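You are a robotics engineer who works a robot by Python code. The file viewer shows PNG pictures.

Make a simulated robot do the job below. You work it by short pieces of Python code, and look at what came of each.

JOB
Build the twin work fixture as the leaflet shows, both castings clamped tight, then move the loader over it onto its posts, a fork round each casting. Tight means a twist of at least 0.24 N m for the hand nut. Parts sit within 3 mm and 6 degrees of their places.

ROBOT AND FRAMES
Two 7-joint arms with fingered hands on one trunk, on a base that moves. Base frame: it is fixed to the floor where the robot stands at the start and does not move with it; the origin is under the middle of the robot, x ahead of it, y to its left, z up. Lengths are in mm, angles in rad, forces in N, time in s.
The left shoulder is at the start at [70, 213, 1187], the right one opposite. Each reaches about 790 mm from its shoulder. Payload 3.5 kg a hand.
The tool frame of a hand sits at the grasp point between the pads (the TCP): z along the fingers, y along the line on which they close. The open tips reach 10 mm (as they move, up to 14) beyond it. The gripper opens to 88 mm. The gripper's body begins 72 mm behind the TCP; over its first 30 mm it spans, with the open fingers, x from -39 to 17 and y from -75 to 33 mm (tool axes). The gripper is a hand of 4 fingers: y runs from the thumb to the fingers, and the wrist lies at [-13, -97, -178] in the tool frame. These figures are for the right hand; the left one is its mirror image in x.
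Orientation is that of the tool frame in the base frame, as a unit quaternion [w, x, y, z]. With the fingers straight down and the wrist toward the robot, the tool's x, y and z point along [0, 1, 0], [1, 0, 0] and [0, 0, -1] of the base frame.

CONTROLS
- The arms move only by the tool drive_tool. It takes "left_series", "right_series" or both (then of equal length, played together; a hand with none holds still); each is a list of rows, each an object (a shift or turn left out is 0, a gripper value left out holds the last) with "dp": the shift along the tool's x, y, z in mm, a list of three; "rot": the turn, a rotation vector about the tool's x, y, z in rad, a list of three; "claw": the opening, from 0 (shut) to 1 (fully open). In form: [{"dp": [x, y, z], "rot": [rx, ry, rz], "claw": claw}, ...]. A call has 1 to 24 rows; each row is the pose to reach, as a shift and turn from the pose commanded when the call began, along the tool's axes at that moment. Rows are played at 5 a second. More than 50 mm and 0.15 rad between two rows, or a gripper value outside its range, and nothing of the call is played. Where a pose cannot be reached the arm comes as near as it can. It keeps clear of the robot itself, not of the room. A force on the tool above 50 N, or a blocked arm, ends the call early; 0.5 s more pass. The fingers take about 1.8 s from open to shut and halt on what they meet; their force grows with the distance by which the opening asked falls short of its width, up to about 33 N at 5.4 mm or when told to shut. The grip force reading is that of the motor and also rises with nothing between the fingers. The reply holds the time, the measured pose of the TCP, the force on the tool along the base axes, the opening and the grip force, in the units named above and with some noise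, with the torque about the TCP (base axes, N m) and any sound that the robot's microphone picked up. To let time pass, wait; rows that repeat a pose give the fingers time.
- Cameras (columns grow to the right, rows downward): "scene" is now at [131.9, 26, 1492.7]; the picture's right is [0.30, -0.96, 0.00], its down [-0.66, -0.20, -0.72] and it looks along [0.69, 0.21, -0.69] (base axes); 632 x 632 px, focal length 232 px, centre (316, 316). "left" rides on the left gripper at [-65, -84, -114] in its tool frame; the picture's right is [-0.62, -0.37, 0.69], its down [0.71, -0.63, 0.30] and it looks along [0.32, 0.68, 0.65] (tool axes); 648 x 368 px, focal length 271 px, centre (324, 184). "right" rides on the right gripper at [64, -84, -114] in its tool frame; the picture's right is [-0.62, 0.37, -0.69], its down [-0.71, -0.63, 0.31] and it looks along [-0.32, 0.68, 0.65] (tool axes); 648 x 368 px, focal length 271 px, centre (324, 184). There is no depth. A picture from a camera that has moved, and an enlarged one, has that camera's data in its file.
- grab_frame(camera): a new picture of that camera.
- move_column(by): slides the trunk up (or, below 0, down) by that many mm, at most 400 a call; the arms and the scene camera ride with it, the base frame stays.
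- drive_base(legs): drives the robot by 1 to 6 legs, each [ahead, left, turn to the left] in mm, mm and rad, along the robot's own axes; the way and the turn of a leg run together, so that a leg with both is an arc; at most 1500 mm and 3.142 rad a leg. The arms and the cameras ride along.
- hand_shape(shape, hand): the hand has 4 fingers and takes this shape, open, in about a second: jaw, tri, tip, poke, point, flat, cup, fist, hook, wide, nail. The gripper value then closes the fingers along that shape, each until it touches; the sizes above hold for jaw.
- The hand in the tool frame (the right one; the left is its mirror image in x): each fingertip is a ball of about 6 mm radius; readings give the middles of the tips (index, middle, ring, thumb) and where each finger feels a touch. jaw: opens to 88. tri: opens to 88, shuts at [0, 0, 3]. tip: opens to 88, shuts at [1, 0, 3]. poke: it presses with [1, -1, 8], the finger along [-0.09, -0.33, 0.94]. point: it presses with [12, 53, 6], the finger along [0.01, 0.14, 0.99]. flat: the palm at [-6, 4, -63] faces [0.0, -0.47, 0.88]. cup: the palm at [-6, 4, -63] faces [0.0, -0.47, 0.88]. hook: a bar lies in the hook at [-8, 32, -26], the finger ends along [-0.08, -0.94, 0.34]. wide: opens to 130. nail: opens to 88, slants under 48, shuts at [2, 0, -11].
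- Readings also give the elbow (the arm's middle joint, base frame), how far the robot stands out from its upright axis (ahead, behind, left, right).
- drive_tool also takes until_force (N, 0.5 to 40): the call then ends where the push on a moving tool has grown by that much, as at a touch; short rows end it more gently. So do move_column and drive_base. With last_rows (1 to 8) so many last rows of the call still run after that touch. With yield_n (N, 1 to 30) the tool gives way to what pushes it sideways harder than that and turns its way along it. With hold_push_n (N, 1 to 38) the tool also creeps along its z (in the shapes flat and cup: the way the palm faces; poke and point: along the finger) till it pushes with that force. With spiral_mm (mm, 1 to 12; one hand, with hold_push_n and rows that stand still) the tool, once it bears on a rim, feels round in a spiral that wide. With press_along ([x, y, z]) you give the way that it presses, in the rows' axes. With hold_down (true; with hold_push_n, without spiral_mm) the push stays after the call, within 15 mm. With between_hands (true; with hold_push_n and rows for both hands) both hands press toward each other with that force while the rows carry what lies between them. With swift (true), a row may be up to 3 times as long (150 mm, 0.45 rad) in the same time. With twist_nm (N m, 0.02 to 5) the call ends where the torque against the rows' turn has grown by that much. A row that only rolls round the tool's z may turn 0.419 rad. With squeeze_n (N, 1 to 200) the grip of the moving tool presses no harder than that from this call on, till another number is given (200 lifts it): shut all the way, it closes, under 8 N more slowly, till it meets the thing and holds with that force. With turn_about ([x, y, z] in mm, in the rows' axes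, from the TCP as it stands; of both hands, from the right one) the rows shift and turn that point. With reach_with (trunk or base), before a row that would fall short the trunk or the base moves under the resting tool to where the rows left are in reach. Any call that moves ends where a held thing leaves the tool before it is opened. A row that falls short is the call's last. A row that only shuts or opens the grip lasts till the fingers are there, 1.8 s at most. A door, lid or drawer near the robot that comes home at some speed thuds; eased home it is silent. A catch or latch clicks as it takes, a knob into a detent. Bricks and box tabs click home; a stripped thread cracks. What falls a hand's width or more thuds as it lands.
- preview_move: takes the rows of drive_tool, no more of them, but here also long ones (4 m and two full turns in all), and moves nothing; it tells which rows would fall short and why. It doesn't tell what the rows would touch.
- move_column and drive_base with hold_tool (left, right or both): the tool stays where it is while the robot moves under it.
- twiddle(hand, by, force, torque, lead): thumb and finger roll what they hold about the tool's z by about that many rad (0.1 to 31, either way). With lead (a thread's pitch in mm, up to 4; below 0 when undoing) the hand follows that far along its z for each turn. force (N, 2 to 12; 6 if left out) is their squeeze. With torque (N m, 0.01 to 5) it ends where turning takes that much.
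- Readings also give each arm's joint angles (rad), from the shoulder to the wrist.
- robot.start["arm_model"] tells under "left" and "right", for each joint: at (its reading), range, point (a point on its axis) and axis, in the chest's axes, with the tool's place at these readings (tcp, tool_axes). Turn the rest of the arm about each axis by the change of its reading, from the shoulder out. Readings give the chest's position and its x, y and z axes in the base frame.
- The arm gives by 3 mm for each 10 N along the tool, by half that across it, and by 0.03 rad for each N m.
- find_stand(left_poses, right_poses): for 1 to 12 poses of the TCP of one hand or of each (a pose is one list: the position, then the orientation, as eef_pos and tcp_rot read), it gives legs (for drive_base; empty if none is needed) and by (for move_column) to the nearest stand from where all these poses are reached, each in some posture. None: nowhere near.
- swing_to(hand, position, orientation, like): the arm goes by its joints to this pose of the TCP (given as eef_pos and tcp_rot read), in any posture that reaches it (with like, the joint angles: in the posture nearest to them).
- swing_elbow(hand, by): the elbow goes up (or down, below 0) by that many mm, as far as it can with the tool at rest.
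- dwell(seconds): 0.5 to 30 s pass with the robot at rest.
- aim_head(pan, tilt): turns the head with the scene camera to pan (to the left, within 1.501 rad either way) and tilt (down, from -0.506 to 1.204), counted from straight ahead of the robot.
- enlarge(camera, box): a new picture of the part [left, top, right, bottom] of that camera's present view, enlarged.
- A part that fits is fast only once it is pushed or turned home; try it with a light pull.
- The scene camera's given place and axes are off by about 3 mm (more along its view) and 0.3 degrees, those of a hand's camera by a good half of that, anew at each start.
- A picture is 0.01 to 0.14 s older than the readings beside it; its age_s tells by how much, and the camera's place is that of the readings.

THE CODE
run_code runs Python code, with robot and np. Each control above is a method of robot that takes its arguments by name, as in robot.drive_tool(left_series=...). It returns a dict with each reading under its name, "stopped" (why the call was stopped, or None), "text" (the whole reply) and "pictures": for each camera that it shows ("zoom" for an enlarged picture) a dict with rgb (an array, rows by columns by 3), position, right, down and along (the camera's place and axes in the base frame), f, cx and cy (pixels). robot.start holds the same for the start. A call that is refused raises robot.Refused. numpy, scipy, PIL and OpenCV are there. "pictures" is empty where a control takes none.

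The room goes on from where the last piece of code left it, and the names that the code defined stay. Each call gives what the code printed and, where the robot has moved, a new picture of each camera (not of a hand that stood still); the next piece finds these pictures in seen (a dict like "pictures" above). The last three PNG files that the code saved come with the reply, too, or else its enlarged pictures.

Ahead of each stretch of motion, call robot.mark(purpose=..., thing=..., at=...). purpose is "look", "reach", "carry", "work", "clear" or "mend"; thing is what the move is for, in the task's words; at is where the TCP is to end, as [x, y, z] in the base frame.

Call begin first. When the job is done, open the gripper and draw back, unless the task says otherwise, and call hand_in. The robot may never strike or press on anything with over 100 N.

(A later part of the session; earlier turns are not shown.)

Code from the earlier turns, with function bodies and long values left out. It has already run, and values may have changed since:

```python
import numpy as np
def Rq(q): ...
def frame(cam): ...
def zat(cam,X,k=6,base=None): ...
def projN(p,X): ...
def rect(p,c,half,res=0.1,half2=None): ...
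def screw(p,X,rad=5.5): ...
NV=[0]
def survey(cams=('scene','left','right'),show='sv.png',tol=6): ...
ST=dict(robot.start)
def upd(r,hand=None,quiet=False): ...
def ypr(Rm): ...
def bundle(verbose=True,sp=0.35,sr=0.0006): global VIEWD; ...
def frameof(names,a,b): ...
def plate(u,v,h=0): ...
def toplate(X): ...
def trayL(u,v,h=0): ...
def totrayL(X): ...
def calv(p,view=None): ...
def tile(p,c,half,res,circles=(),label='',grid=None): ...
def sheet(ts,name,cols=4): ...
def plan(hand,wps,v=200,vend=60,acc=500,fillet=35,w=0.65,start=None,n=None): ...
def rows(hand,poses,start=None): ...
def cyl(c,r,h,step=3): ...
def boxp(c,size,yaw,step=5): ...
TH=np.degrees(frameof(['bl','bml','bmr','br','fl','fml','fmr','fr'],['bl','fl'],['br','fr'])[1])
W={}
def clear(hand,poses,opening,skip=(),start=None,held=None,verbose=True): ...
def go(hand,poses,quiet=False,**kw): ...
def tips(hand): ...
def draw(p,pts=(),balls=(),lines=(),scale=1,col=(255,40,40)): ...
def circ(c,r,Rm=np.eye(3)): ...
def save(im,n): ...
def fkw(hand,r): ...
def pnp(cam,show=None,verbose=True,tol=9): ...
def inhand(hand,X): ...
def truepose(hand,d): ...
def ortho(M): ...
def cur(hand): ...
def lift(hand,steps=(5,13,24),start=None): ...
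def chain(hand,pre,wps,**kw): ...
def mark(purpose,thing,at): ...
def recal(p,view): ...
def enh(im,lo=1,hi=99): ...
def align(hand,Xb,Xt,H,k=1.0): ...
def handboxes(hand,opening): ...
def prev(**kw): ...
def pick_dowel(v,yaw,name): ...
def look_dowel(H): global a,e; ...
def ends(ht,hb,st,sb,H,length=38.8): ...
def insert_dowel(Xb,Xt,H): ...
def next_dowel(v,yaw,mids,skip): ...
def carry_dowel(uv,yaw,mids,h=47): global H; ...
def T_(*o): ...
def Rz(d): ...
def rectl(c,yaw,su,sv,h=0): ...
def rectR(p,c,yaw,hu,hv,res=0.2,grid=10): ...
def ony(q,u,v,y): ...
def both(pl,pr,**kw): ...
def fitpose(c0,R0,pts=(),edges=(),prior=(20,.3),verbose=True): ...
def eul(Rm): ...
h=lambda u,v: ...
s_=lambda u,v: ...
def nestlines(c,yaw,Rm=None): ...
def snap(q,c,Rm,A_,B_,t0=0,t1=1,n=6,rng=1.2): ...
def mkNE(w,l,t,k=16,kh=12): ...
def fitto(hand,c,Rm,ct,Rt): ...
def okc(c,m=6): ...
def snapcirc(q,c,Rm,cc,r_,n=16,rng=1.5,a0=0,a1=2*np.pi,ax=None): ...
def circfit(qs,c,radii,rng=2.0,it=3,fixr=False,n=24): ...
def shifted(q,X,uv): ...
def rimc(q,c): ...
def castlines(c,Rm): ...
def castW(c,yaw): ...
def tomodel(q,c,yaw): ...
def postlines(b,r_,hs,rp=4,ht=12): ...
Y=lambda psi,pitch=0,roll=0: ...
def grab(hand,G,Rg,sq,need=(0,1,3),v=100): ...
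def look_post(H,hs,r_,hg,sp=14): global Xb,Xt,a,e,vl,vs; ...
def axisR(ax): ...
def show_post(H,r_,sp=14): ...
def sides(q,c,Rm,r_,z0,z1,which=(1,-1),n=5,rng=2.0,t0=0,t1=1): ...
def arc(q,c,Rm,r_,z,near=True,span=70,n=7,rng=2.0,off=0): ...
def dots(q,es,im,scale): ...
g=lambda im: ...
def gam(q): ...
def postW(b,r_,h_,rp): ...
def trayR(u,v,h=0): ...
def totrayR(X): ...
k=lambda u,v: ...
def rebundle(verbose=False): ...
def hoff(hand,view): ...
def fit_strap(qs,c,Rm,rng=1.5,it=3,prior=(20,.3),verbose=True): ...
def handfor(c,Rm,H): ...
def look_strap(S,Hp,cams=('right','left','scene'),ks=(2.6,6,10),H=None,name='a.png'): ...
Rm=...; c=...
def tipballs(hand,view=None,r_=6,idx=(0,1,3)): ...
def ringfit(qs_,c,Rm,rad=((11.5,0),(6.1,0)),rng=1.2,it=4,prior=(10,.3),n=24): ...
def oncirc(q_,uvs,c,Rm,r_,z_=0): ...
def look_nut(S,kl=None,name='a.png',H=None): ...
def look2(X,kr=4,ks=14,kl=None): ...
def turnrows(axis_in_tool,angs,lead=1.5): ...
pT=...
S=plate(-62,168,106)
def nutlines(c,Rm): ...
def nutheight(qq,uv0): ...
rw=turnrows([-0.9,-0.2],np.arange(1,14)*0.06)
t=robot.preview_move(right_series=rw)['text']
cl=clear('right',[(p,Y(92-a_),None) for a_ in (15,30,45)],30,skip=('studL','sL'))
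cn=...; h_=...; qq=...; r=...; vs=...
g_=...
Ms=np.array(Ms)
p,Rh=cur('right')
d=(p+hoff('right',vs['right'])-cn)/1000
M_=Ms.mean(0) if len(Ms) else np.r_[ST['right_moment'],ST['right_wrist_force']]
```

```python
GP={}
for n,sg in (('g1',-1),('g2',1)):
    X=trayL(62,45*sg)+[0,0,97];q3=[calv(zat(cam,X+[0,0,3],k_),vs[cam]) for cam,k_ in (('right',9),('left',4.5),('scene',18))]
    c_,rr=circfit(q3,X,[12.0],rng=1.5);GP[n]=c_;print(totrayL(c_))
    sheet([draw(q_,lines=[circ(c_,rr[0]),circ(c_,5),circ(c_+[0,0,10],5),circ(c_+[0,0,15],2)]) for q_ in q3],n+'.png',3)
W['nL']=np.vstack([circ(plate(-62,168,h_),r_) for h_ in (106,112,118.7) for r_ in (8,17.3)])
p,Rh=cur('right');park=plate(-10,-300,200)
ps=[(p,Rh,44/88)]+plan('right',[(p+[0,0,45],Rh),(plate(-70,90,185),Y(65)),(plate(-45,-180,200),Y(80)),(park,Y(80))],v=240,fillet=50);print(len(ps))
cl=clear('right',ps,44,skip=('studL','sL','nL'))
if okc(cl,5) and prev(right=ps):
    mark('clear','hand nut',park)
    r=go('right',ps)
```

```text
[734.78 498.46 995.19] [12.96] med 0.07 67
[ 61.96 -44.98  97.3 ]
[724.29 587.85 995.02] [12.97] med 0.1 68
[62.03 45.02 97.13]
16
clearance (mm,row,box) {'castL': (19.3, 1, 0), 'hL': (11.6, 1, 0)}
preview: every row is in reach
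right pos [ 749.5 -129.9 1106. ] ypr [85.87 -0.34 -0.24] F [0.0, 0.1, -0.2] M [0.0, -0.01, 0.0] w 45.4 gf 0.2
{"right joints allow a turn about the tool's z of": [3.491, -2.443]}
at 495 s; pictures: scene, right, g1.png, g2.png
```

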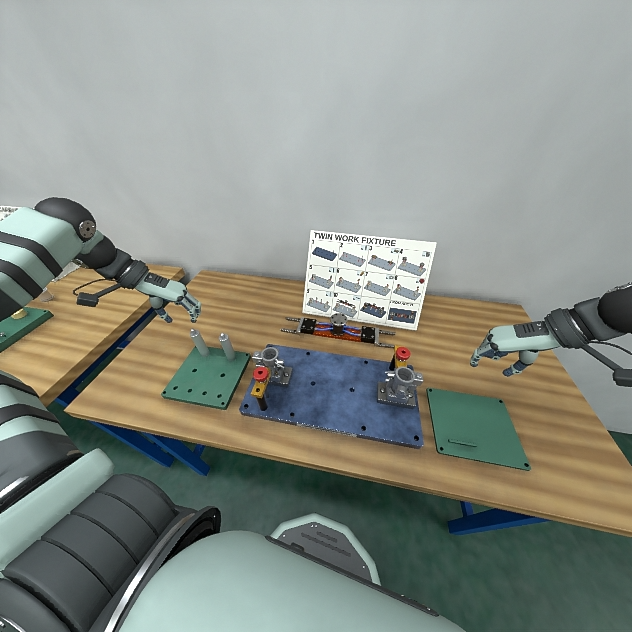

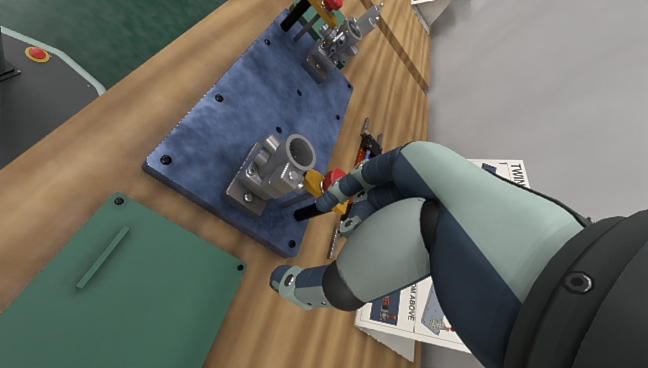

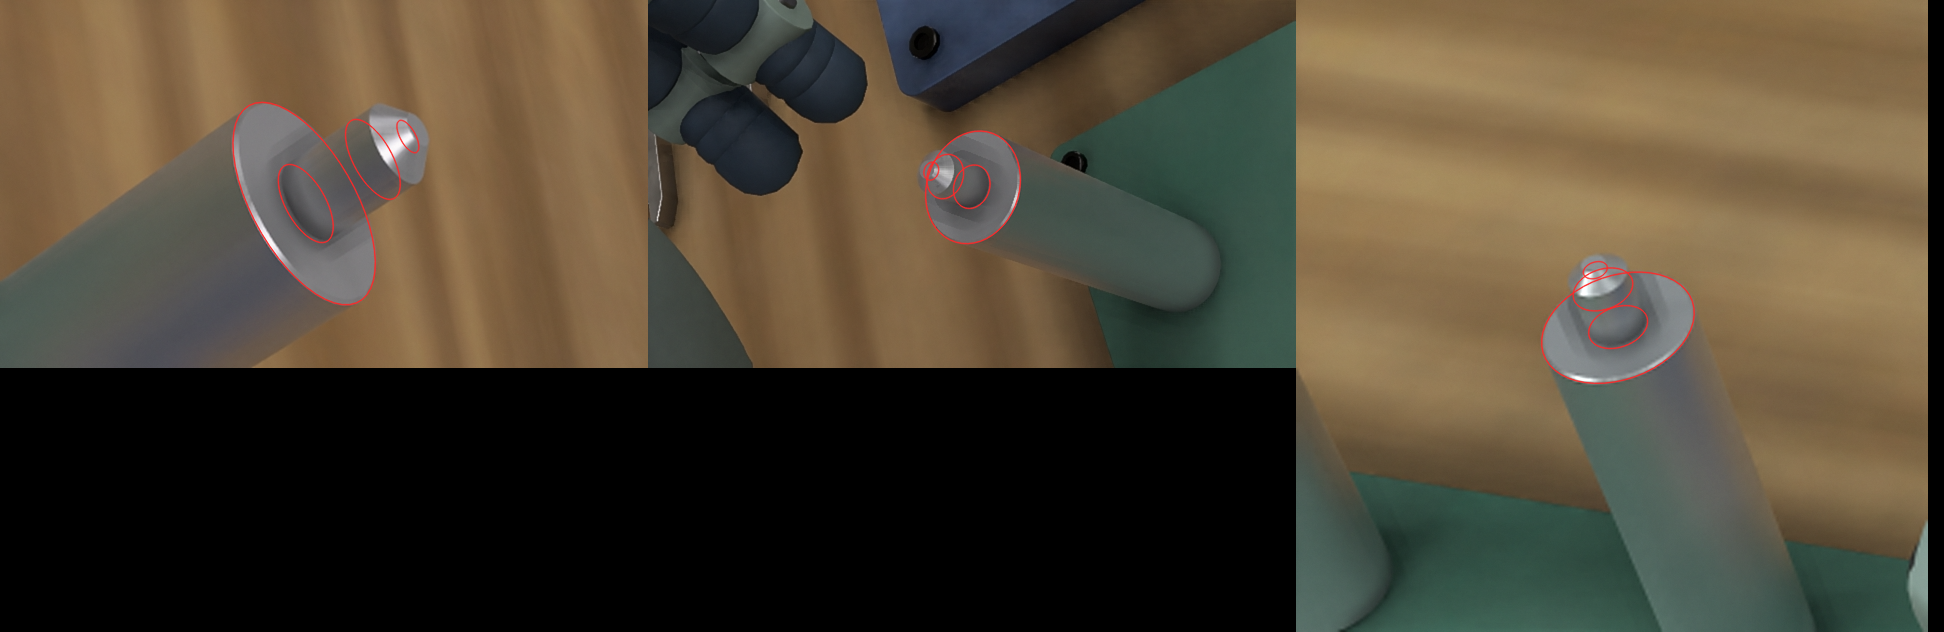

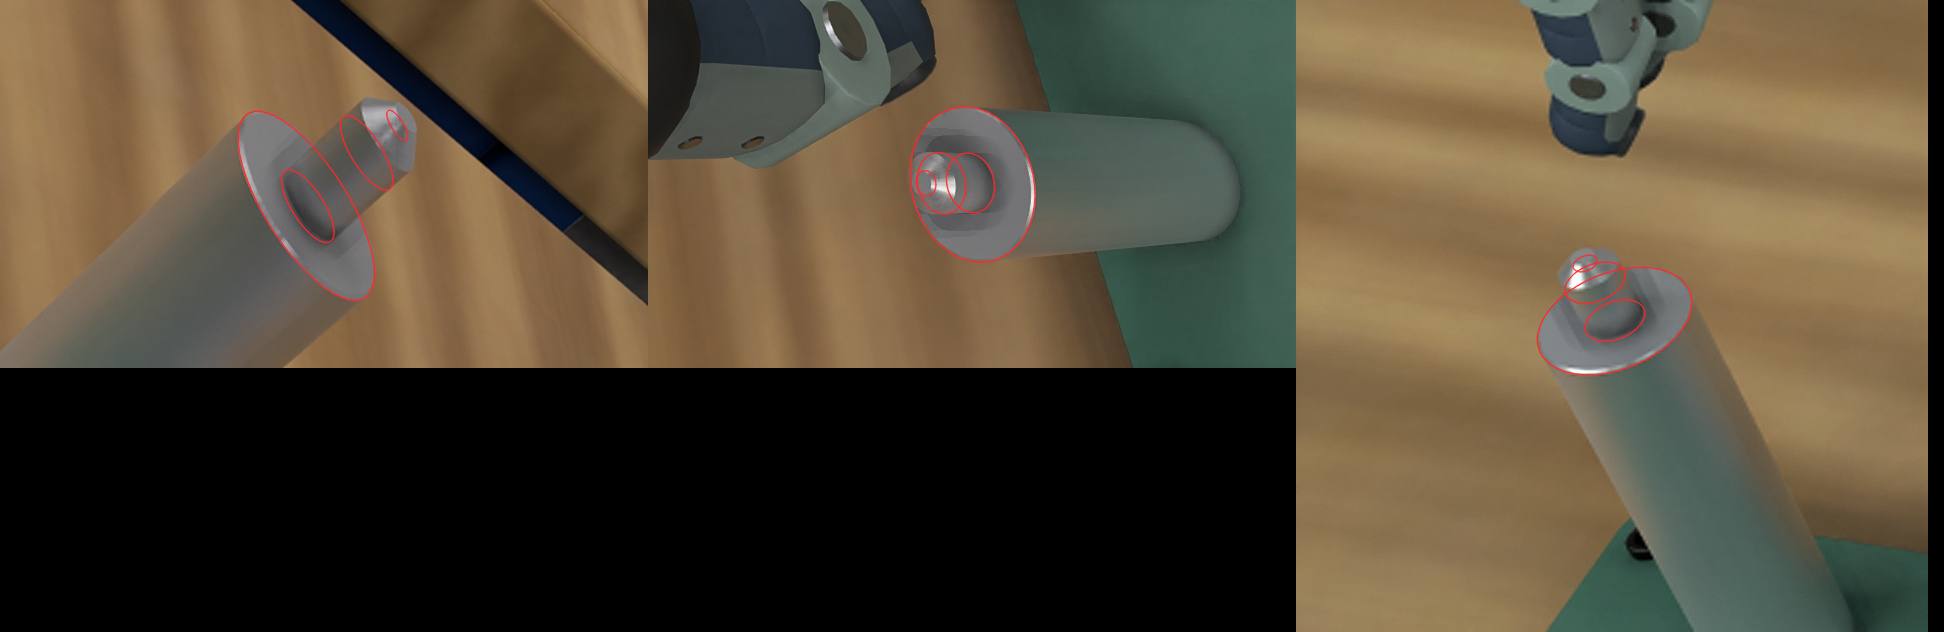

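```python
def cyledges(q_,c,Rm,r_,z0,z1,n=10,rng=1.5):
    l=Rm.T@(q_['position']-c);a0=np.arctan2(l[1],l[0]);da=np.arccos(r_/np.hypot(l[0],l[1]));E=[]
    for sg in (1,-1):
        m=r_*np.array([np.cos(a0+sg*da),np.sin(a0+sg*da),0]);E+=snap(q_,c,Rm,m+[0,0,z0],m+[0,0,z1],n=n,rng=rng)
    return E,a0,da
def fit_post(qs_,c,Rm,rng=2.5,it=5,verbose=True):
    for i in range(it):
        E=[]
        for q_ in qs_:
            e_,a0,da=cyledges(q_,c,Rm,13,-25,-95,12,rng);E+=e_
            E+=snapcirc(q_,c,Rm,[0,0,-97.3],13,10,rng,a0-da*.85,a0+da*.85)
            E+=snapcirc(q_,c,Rm,[0,0,-.2],12.9,16,min(rng,1.2))
        c,Rm=fitpose(c,Rm,edges=E,prior=(10,.2),verbose=verbose and i==it-1);rng=max(rng*.65,.6)
    return c,Rm
def gpl(c,Rm): return [circ(c,13,Rm),circ(c+Rm@[0,0,13],5,Rm),circ(c+Rm@[0,0,-97.5],13,Rm),circ(c+Rm@[0,0,-109],6,Rm)]
print(toplate(GP['g1']),toplate(GP['g2']))
Rg=Y(-72);Gp=GP['g1']+[0,0,-4]+Rg@[0,0.8,0]
ps=plan('left',[(Gp+[0,0,75],Rg,38/88),(Gp+[0,0,34],Rg)],v=180,fillet=30);print(len(ps))
cl=clear('left',ps,43)
if okc(cl,4) and prev(left=ps):
    mark('reach','post',Gp)
    r=go('left',ps);print(cur('left')[0]-Gp)
    survey(cams=('left','scene','right'),show=None);rebundle();vs={'left':NV[0]-2,'scene':NV[0]-1,'right':NV[0]}
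    qq=[calv(zat('left',GP['g1'],3.2),vs['left']),calv(zat('scene',GP['g1'],14),vs['scene'])]
    c_,rr=circfit(qq,GP['g1'],[12.96],rng=1.2,fixr=True);print(c_-GP['g1'],inhand('left',c_-hoff('left',vs['left'])),ST['left_fingertips'])
    sheet([draw(q_,lines=gpl(c_,np.eye(3)),balls=tipballs('left',vs['left'])) for q_ in qq],'a.png',2)
```

```text
[ 41.94 320.08  93.43] [ 42.04 410.09  93.25]
6
clearance (mm,row,box) {'g2': (7.7, 6, 0)}
preview: every row is in reach
left pos [ 732.   496.6 1026.4] ypr [-65.4   -0.02  -0.11] F [0.5, -0.5, -0.8] M [0.0, 0.02, 0.01] w 37.9 gf 0.0
{"left joints allow a turn about the tool's z of": [2.443, -5.585]}
[-2.45 -0.59 33.98]
dropped [(153, 'bl'), (153, 'br'), (153, 'Lbl'), (154, 'Lbr')]
[734.79 498.48 995.27] [12.96] med 0.04 43
[0.01 0.02 0.08] [ 2.9  -0.34 29.68] [[-6.3, 25.3, 2.5], [7.7, 24.6, 3.2], [21.4, -5.8, -46.1], [0.2, -25.7, 3.4]]
at 497 s; pictures: scene, left, a.png
```

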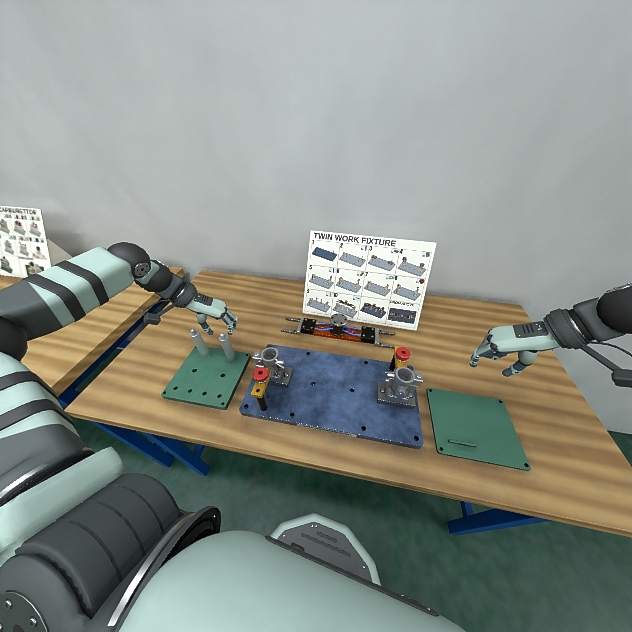

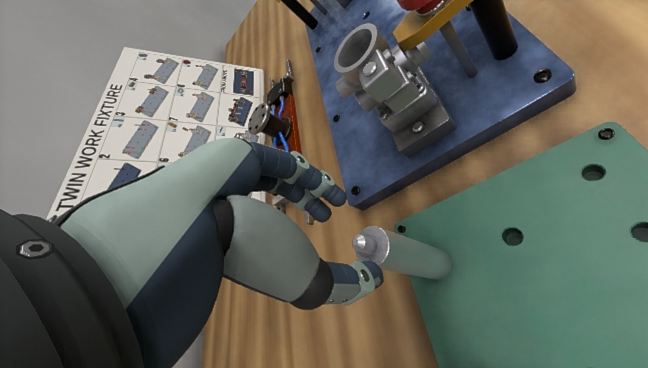

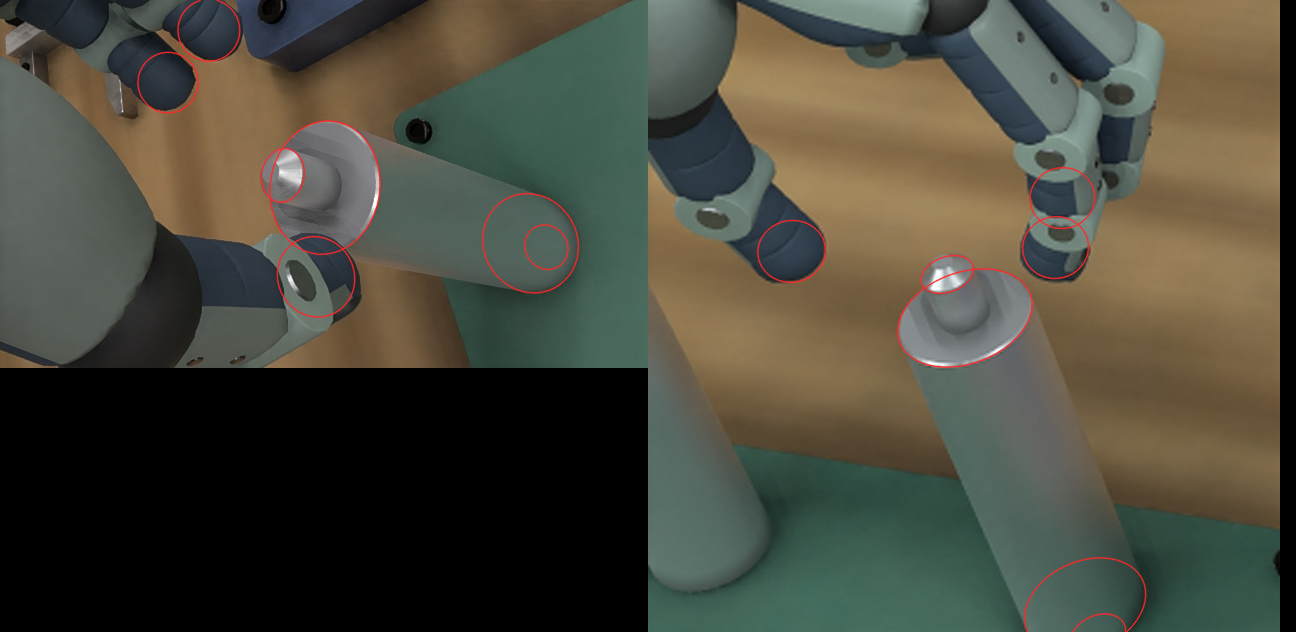

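```python
print(W['g1'].mean(0),W['g2'].mean(0))
def gW(c): return np.vstack([circ(c-[0,0,z_],13) for z_ in np.arange(0,97,8)]+[circ(c+[0,0,z_],5) for z_ in (0,8,16)])
W['g1']=gW(GP['g1']);W['g2']=gW(GP['g2'])
def take_post(n,c_,vl):
    global PH,qq,vs
    Gp=c_+[0,0,-4]+Rg@[0.2,0.9,0]-hoff('left',vl)
    ps=plan('left',[(Gp+[0,0,18],Rg),(Gp,Rg)],v=80,fillet=6)
    cl=clear('left',ps,38,skip=(n,))
    if not(okc(cl,4) and prev(left=ps)): return False
    mark('reach','post',Gp)
    r=go('left',ps);print(cur('left')[0]-Gp,r.get('left_touch'))
    survey(cams=('left','scene'),show=None);rebundle();e_=inhand('left',c_-hoff('left',NV[0]-1));print('post in hand',e_)
    p,Rh=cur('left');d=np.array([e_[0]-0.2,e_[1]+0.9,0]);d=d*(np.abs(d)>.8)
    if np.abs(d).max()>3.5 or r.get('left_touch'): return False
    p2=p+Rh@d
    r=go('left',([(p2,Rh,None)] if d.any() else [])+[(p2,Rh,0.0),(p2,Rh,0.0)],squeeze_n=14);print(r['left_fingertips'],r.get('left_touch'))
    survey(cams=('left','scene'),show=None);rebundle();vs={'left':NV[0]-1,'scene':NV[0]}
    qq=[calv(zat('left',c_-[0,0,35],2.4),vs['left']),calv(zat('scene',c_-[0,0,40],11),vs['scene'])]
    c,Rm=fit_post(qq,c_,np.eye(3));p,Rh=cur('left');PH=(Rh.T@(c-p-hoff('left',vs['left'])),Rh.T@Rm);print(c-c_,Rm[:,2],PH[0],PH[1][:,2])
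    sheet([draw(q_,lines=gpl(c,Rm),scale=1.2) for q_ in qq],'a.png',2)
    return True
print(take_post('g1',c_,vs['left']))
```

```text
[723.69 588.09 949.19] [734.24 498.71 949.19]
clearance (mm,row,box) {}
preview: every row is in reach
left pos [737.3 498.3 991.2] ypr [-65.4    0.16   0.2 ] F [0.3, 0.7, 0.4] M [0.01, 0.0, 0.01] w 37.9 gf 0.0
{"left joints allow a turn about the tool's z of": [2.443, -5.411]}
[ 0.92 -1.07 -0.08] None
dropped [(156, 'bl'), (156, 'br')]
post in hand [-0.93 -1.82 -4.14]
left pos [736.4 497.6 991.8] ypr [-65.4    0.16   0.2 ] F [-0.5, 0.4, -0.3] M [-0.02, -0.01, -0.01] w 18.0 gf 10.6
{'left_mean force': [-0.11, -0.08, 0.31], 'left_touch': [[-6.4, 12.1, 4.2], [5.5, 12.2, 3.3], None, [-1.4, -11.8, 3.2]], 'right_mean force': [0.18, 0.01, -0.16], "left joints allow a turn about the tool's z of": [2.443, -5.411]}
[[-7.2, 16.0, 3.6], [8.5, 15.1, 2.9], [21.3, -5.7, -49.6], [-0.3, -16.0, 3.1]] [[-6.4, 12.1, 4.2], [5.5, 12.2, 3.3], None, [-1.4, -11.8, 3.2]]
dropped [(158, 'bl'), (158, 'br')]
rms 0.12 sd [0.07 0.07 0.08] [ 0.06  0.17 11.37] 
[ 0.2  -1.35  0.47] [-0.   -0.01  1.  ] [-0.93  0.18 -4.21] [-0.    0.01 -1.  ]
True
at 499 s; pictures: scene, left, a.png
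```

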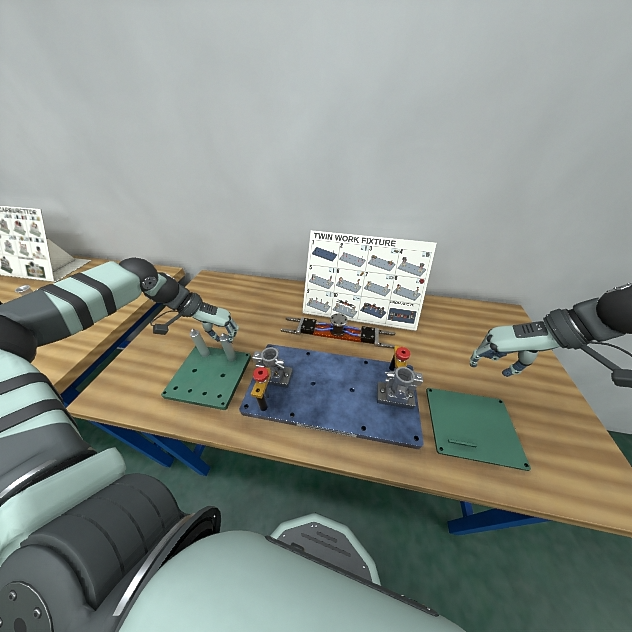

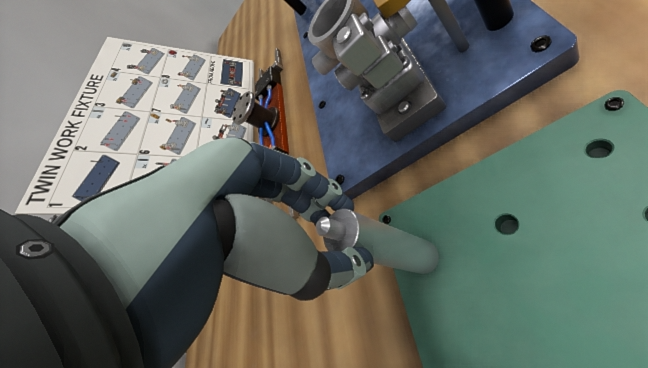

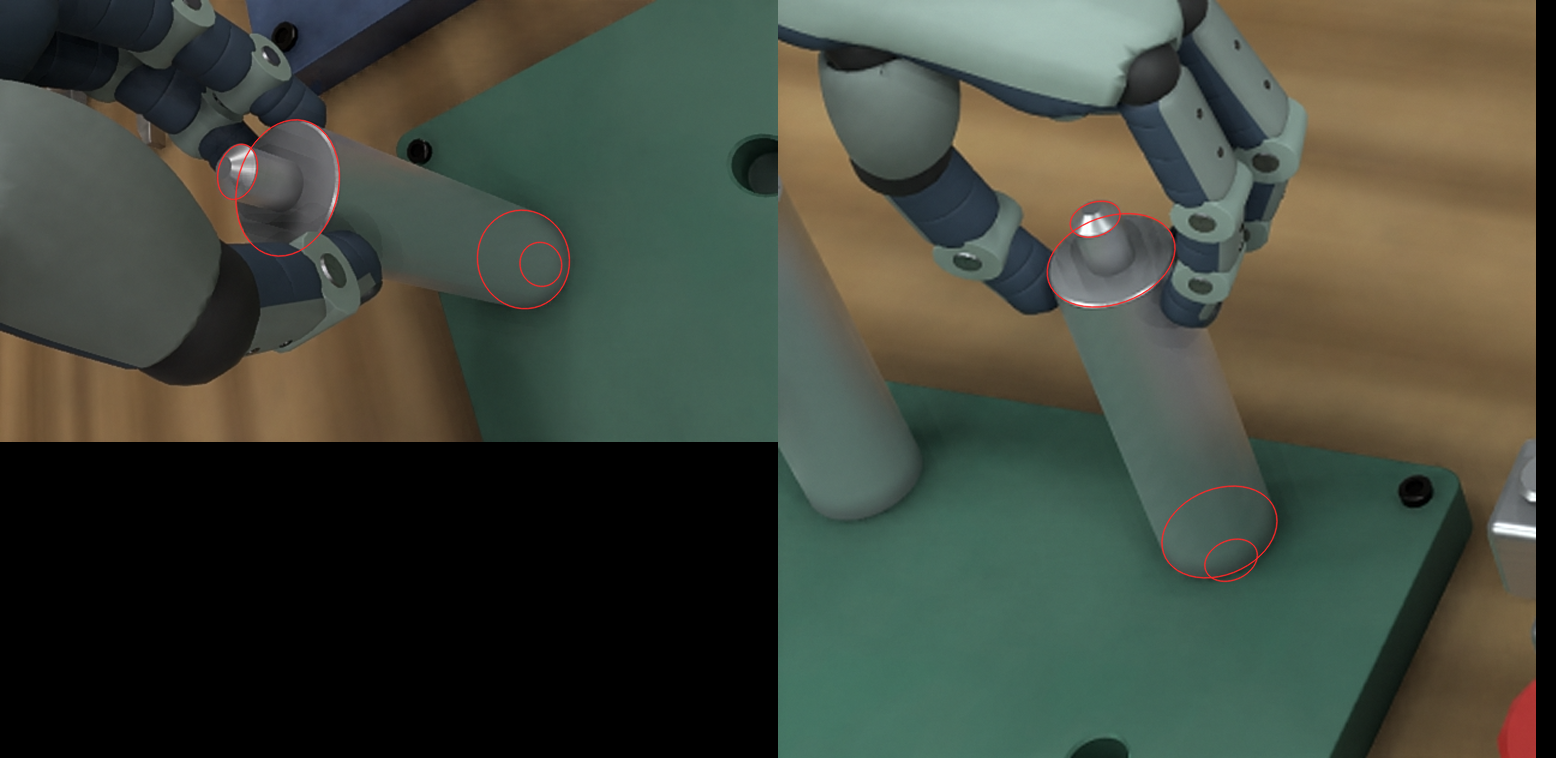

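```python
def carry_post(n,v_,via):
    global c,Rm,qq,vs,pT
    p,Rh=cur('left');RT=Y(-72);pT=plate(0,v_,122.5)-RT@PH[0]
    wps=[(p+[0,0,58],Rh)]+[(plate(*x),RT) for x in via]+[(pT+[0,0,20],RT),(pT,RT)]
    ps=[(p+[0,0,z_],Rh,None) for z_ in (6,16)]+plan('left',wps,v=200,fillet=45,acc=400,start=(p+[0,0,16],Rh));print(len(ps))
    cl=clear('left',ps,20,skip=(n,),held=([-14,-14,-20],[14,14,108]))
    if not(okc(cl,10) and prev(left=ps)): return False
    mark('carry','post',pT-[0,0,25])
    r=go('left',ps);print(cur('left')[0]-pT,r['left_fingertips'],r.get('left_touch'));W.pop(n,None)
    look_gp(v_);return True
def look_gp(v_,dz=25):
    global c,Rm,qq,vs
    survey(cams=('left','scene','right'),show=None);rebundle();vs={'left':NV[0]-2,'scene':NV[0]-1,'right':NV[0]}
    p,Rh=cur('left');p=p+hoff('left',vs['left']);c0=p+Rh@PH[0];H_=plate(0,v_,0)
    qq=[calv(zat('left',c0-[0,0,50],2.4),vs['left']),calv(zat('scene',c0-[0,0,60],9.5),vs['scene']),calv(zat('right',c0-[0,0,60],3.5),vs['right'])]
    c,Rm=fit_post(qq,c0,Rh@PH[1],rng=3,it=6)
    print('shoulder',toplate(c),'axis',Rz(-TH)@Rm[:,2]*57.3,'spigot end',toplate(c+Rm@[0,0,-111]),'from grip',toplate(c0))
    sheet([draw(q_,lines=gpl(c,Rm)+[circ(H_,7.5)],scale=1.3) for q_ in (qq[0],qq[2],qq[1])],'a.png',2)
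print(carry_post('g1',-55,[(85,255,155),(80,60,155)]))
```

```text
17
clearance (mm,row,box) {}
preview: every row is in reach
left pos [ 740.7  121.9 1021.2] ypr [-65.4    0.05   0.22] F [0.2, -0.8, -2.1] M [-0.06, 0.01, -0.02] w 18.0 gf 14.1
{'left_touch': [[-6.1, 11.5, 4.0], [5.3, 12.4, 3.1], None, [-1.0, -12.9, 1.6]], "left joints allow a turn about the tool's z of": [2.269, -2.094]}
[ 1.28 -0.59  0.23] [[-6.6, 15.0, 4.2], [7.6, 13.9, 2.9], [21.0, -3.8, -55.2], [-1.1, -15.6, 2.3]] [[-6.1, 11.5, 4.0], [5.3, 12.4, 3.1], None, [-1.0, -12.9, 1.6]]
dropped [(160, 'bl'), (160, 'br')]
rms 0.15 sd [0.06 0.06 0.06] [ 0.27  0.2  11.36] 
shoulder [  1.02 -55.78 122.42] axis [-1.44 -0.8  57.28] spigot end [  3.82 -54.24  11.47] from grip [  1.42 -55.81 122.36]
True
at 504 s; pictures: scene, left, a.png
```

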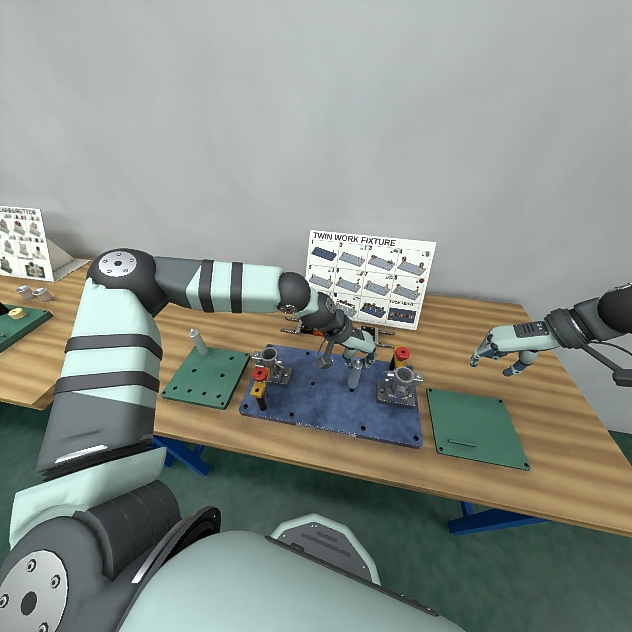

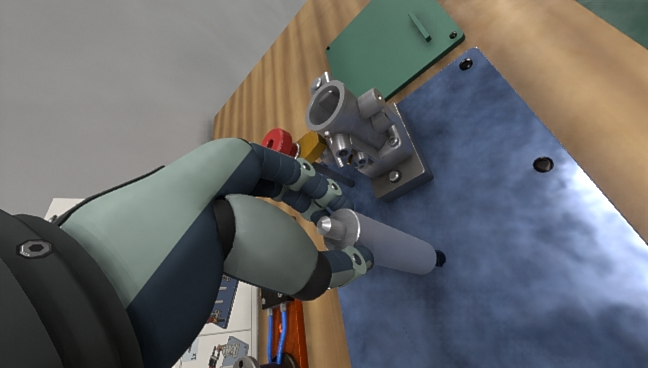

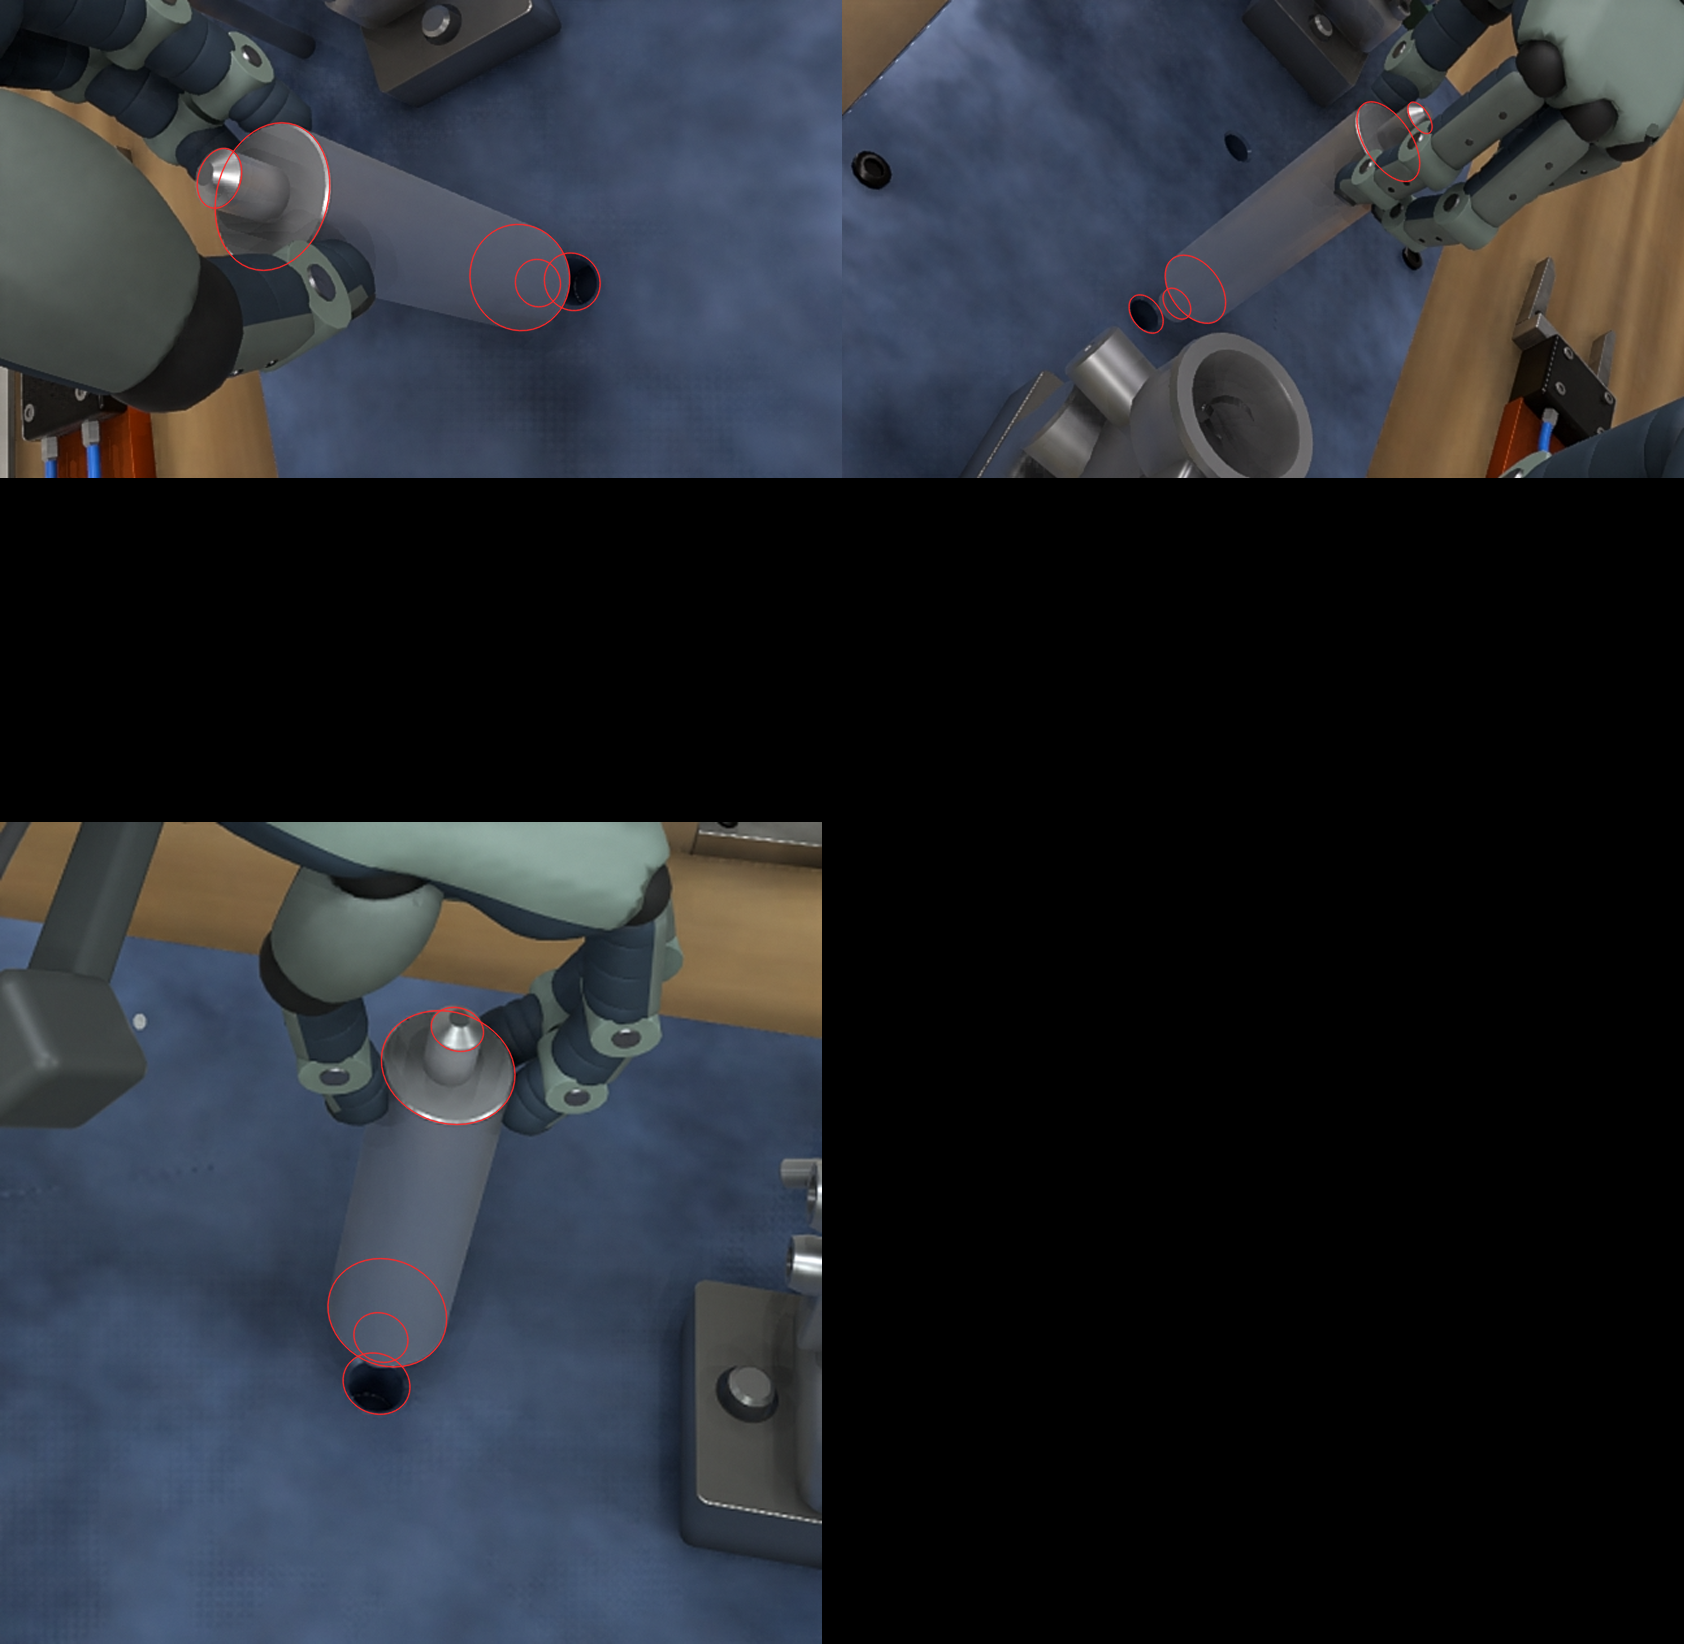

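```python
def set_post(v_):
    pF,RF=align('left',c+Rm@[0,0,-97.5],c,plate(0,v_,0),k=1.0);print(toplate(pF),ypr(RF))
    ps=[(pF+[0,0,z_],RF,None) for z_ in (22,18.5,15,11,7,3,0,-1.5)]
    if not prev(left=ps): return
    mark('carry','post',pF)
    r=go('left',ps,until_force=7);print(cur('left')[0]-pF,r['left_fingertips'],r.get('left_touch'))
    look_gp(v_)
set_post(-55)
```

```text
[  0.92 -54.53  93.55] [-65.19   0.36  -1.44]
preview: every row is in reach
left pos [736.8 120.8 996. ] ypr [-65.29   0.38  -1.49] F [0.4, 0.6, 1.9] M [0.02, 0.01, 0.01] w 16.3 gf 15.0
{'left_touch': [[-5.6, 11.4, 3.9], [5.2, 12.1, 2.3], None, [-0.4, -12.8, 3.2]], "left joints allow a turn about the tool's z of": [2.269, -2.269]}
[-0.24 -0.28  0.34] [[-7.5, 15.0, 4.0], [7.6, 13.9, 2.9], [21.0, -3.8, -55.2], [0.4, -15.8, 2.4]] [[-5.6, 11.4, 3.9], [5.2, 12.1, 2.3], None, [-0.4, -12.8, 3.2]]
dropped [(163, 'bl'), (163, 'bmr'), (163, 'br')]
rms 0.16 sd [0.06 0.05 0.07] [ 0.06  0.06 11.39] 
shoulder [ -0.5  -54.81  97.84] axis [-0.17  0.19 57.3 ] spigot end [ -0.18 -55.19 -13.16] from grip [ -0.32 -55.1   97.76]
at 506 s; pictures: scene, left, a.png
```

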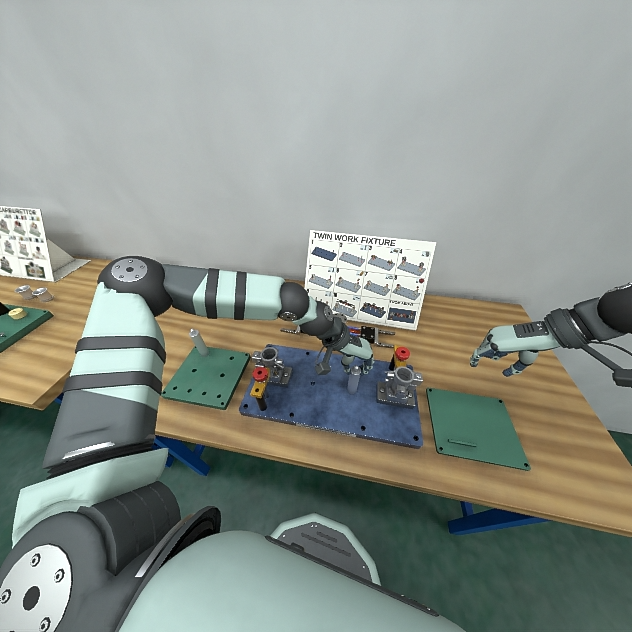

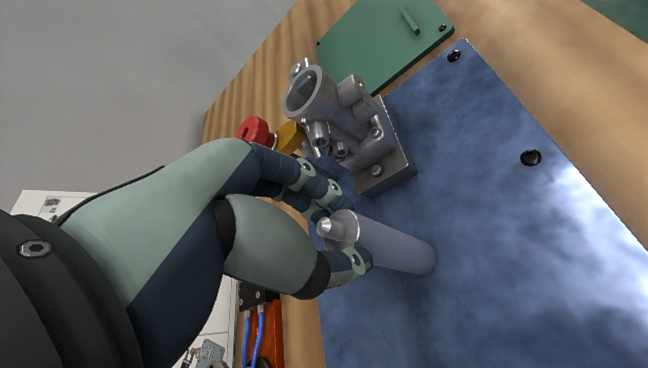

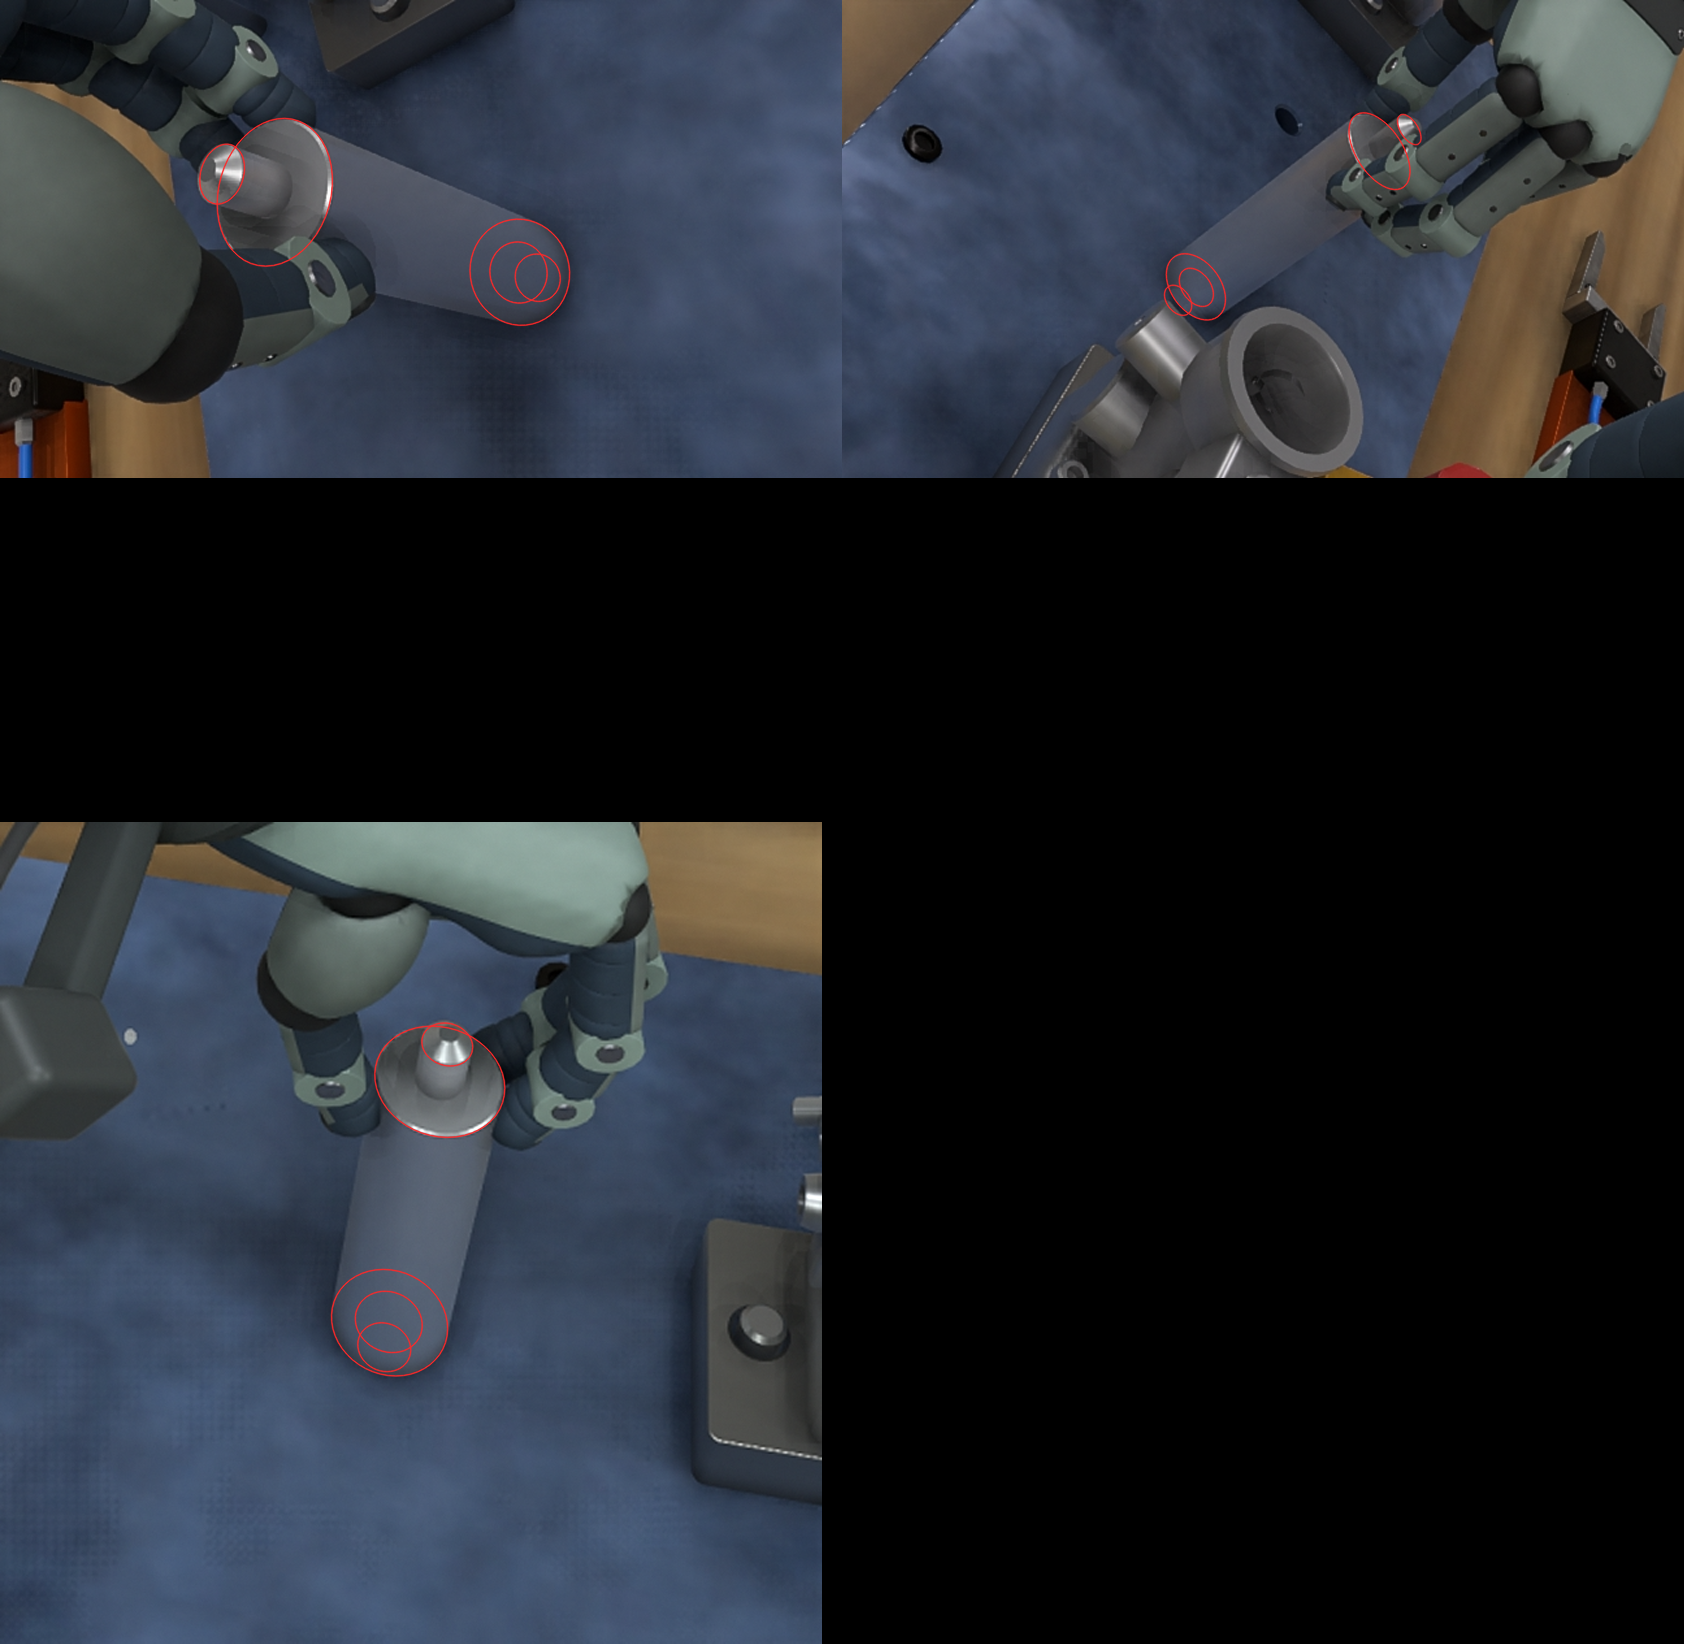

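```python
W['pR']=gW(plate(0,-55,97.6))
p,Rh=cur('left');Rg=Y(-72);Gp=GP['g2']+[0,0,-4]+Rg@[0,0.8,0]
qs=calv(zat('scene',GP['g2'],14),vs['scene']);c_,R_=ringfit([qs],GP['g2'],np.eye(3),rad=((12.96,0),),prior=((5,5,.05),.001));print(c_-GP['g2'])
wps=[(p+[0,0,55],Rh),(plate(15,120,160),Rg),(Gp+[0,0,68],Rg),(Gp+[0,0,34],Rg)]
ps=plan('left',wps,v=240,fillet=45);print(len(ps))
cl=clear('left',ps,38,skip=('pR',))
if np.linalg.norm(c_-GP['g2'])<2 and okc(cl,4) and prev(left=ps):
    mark('clear','post',p)
    r=go('left',[(p,Rh,38/88)]);print(r.get('left_touch'))
    if r['left_grip_width']>33 and not r.get('left_touch'):
        mark('reach','post',Gp)
        r=go('left',plan('left',wps,v=240,fillet=45));print(cur('left')[0]-Gp)
        survey(cams=('left','scene','right'),show=None);rebundle();vs={'left':NV[0]-2,'scene':NV[0]-1,'right':NV[0]}
        qq=[calv(zat('left',GP['g2'],3.2),vs['left']),calv(zat('scene',GP['g2'],14),vs['scene'])]
        c_,rr=circfit(qq,GP['g2'],[12.96],rng=1.2,fixr=True);print(c_-GP['g2'],inhand('left',c_-hoff('left',vs['left'])))
        sheet([draw(q_,lines=gpl(c_,np.eye(3)),balls=tipballs('left',vs['left'])) for q_ in qq],'a.png',2)
```

```text
rms 0.12 sd [0.08 0.09 0.05] [0.06 0.06 0.06] res [ 0.1 -0.  -0.1  0.1 -0.4 -0.2 -0.   0.1  0.1  0.3  0.   0.   0.  -0.1 -0.   0.   0.   0.  -0.  -0.  -0.  -0.   0.2  0.1]
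[ 0.12  0.24 -0.  ]
15
clearance (mm,row,box) {'g2': (5.0, 15, 0)}
preview: every row is in reach
left pos [737.  122.8 995.2] ypr [-65.29   0.24  -1.58] F [0.5, 0.1, 0.0] M [0.0, 0.03, -0.01] w 38.2 gf 0.1
{'left_mean force': [0.22, -0.29, 1.2], 'right_mean force': [0.03, -0.18, 0.01], "left joints allow a turn about the tool's z of": [2.269, -2.269]}
None
left pos [ 724.6  588.5 1024.8] ypr [-65.18  -0.09   0.14] F [0.4, 1.2, -0.5] M [0.0, -0.02, 0.0] w 37.8 gf 0.1
{"left joints allow a turn about the tool's z of": [2.443, -3.665]}
[-0.5   0.4  32.19]
dropped [(166, 'bl'), (166, 'br'), (166, 'Lbl'), (167, 'Lbr')]
[724.15 587.77 995.32] [12.96] med 0.07 45
[-0.14 -0.08  0.3 ] [ 0.1  -0.44 28.35]
at 511 s; pictures: scene, left, a.png
```

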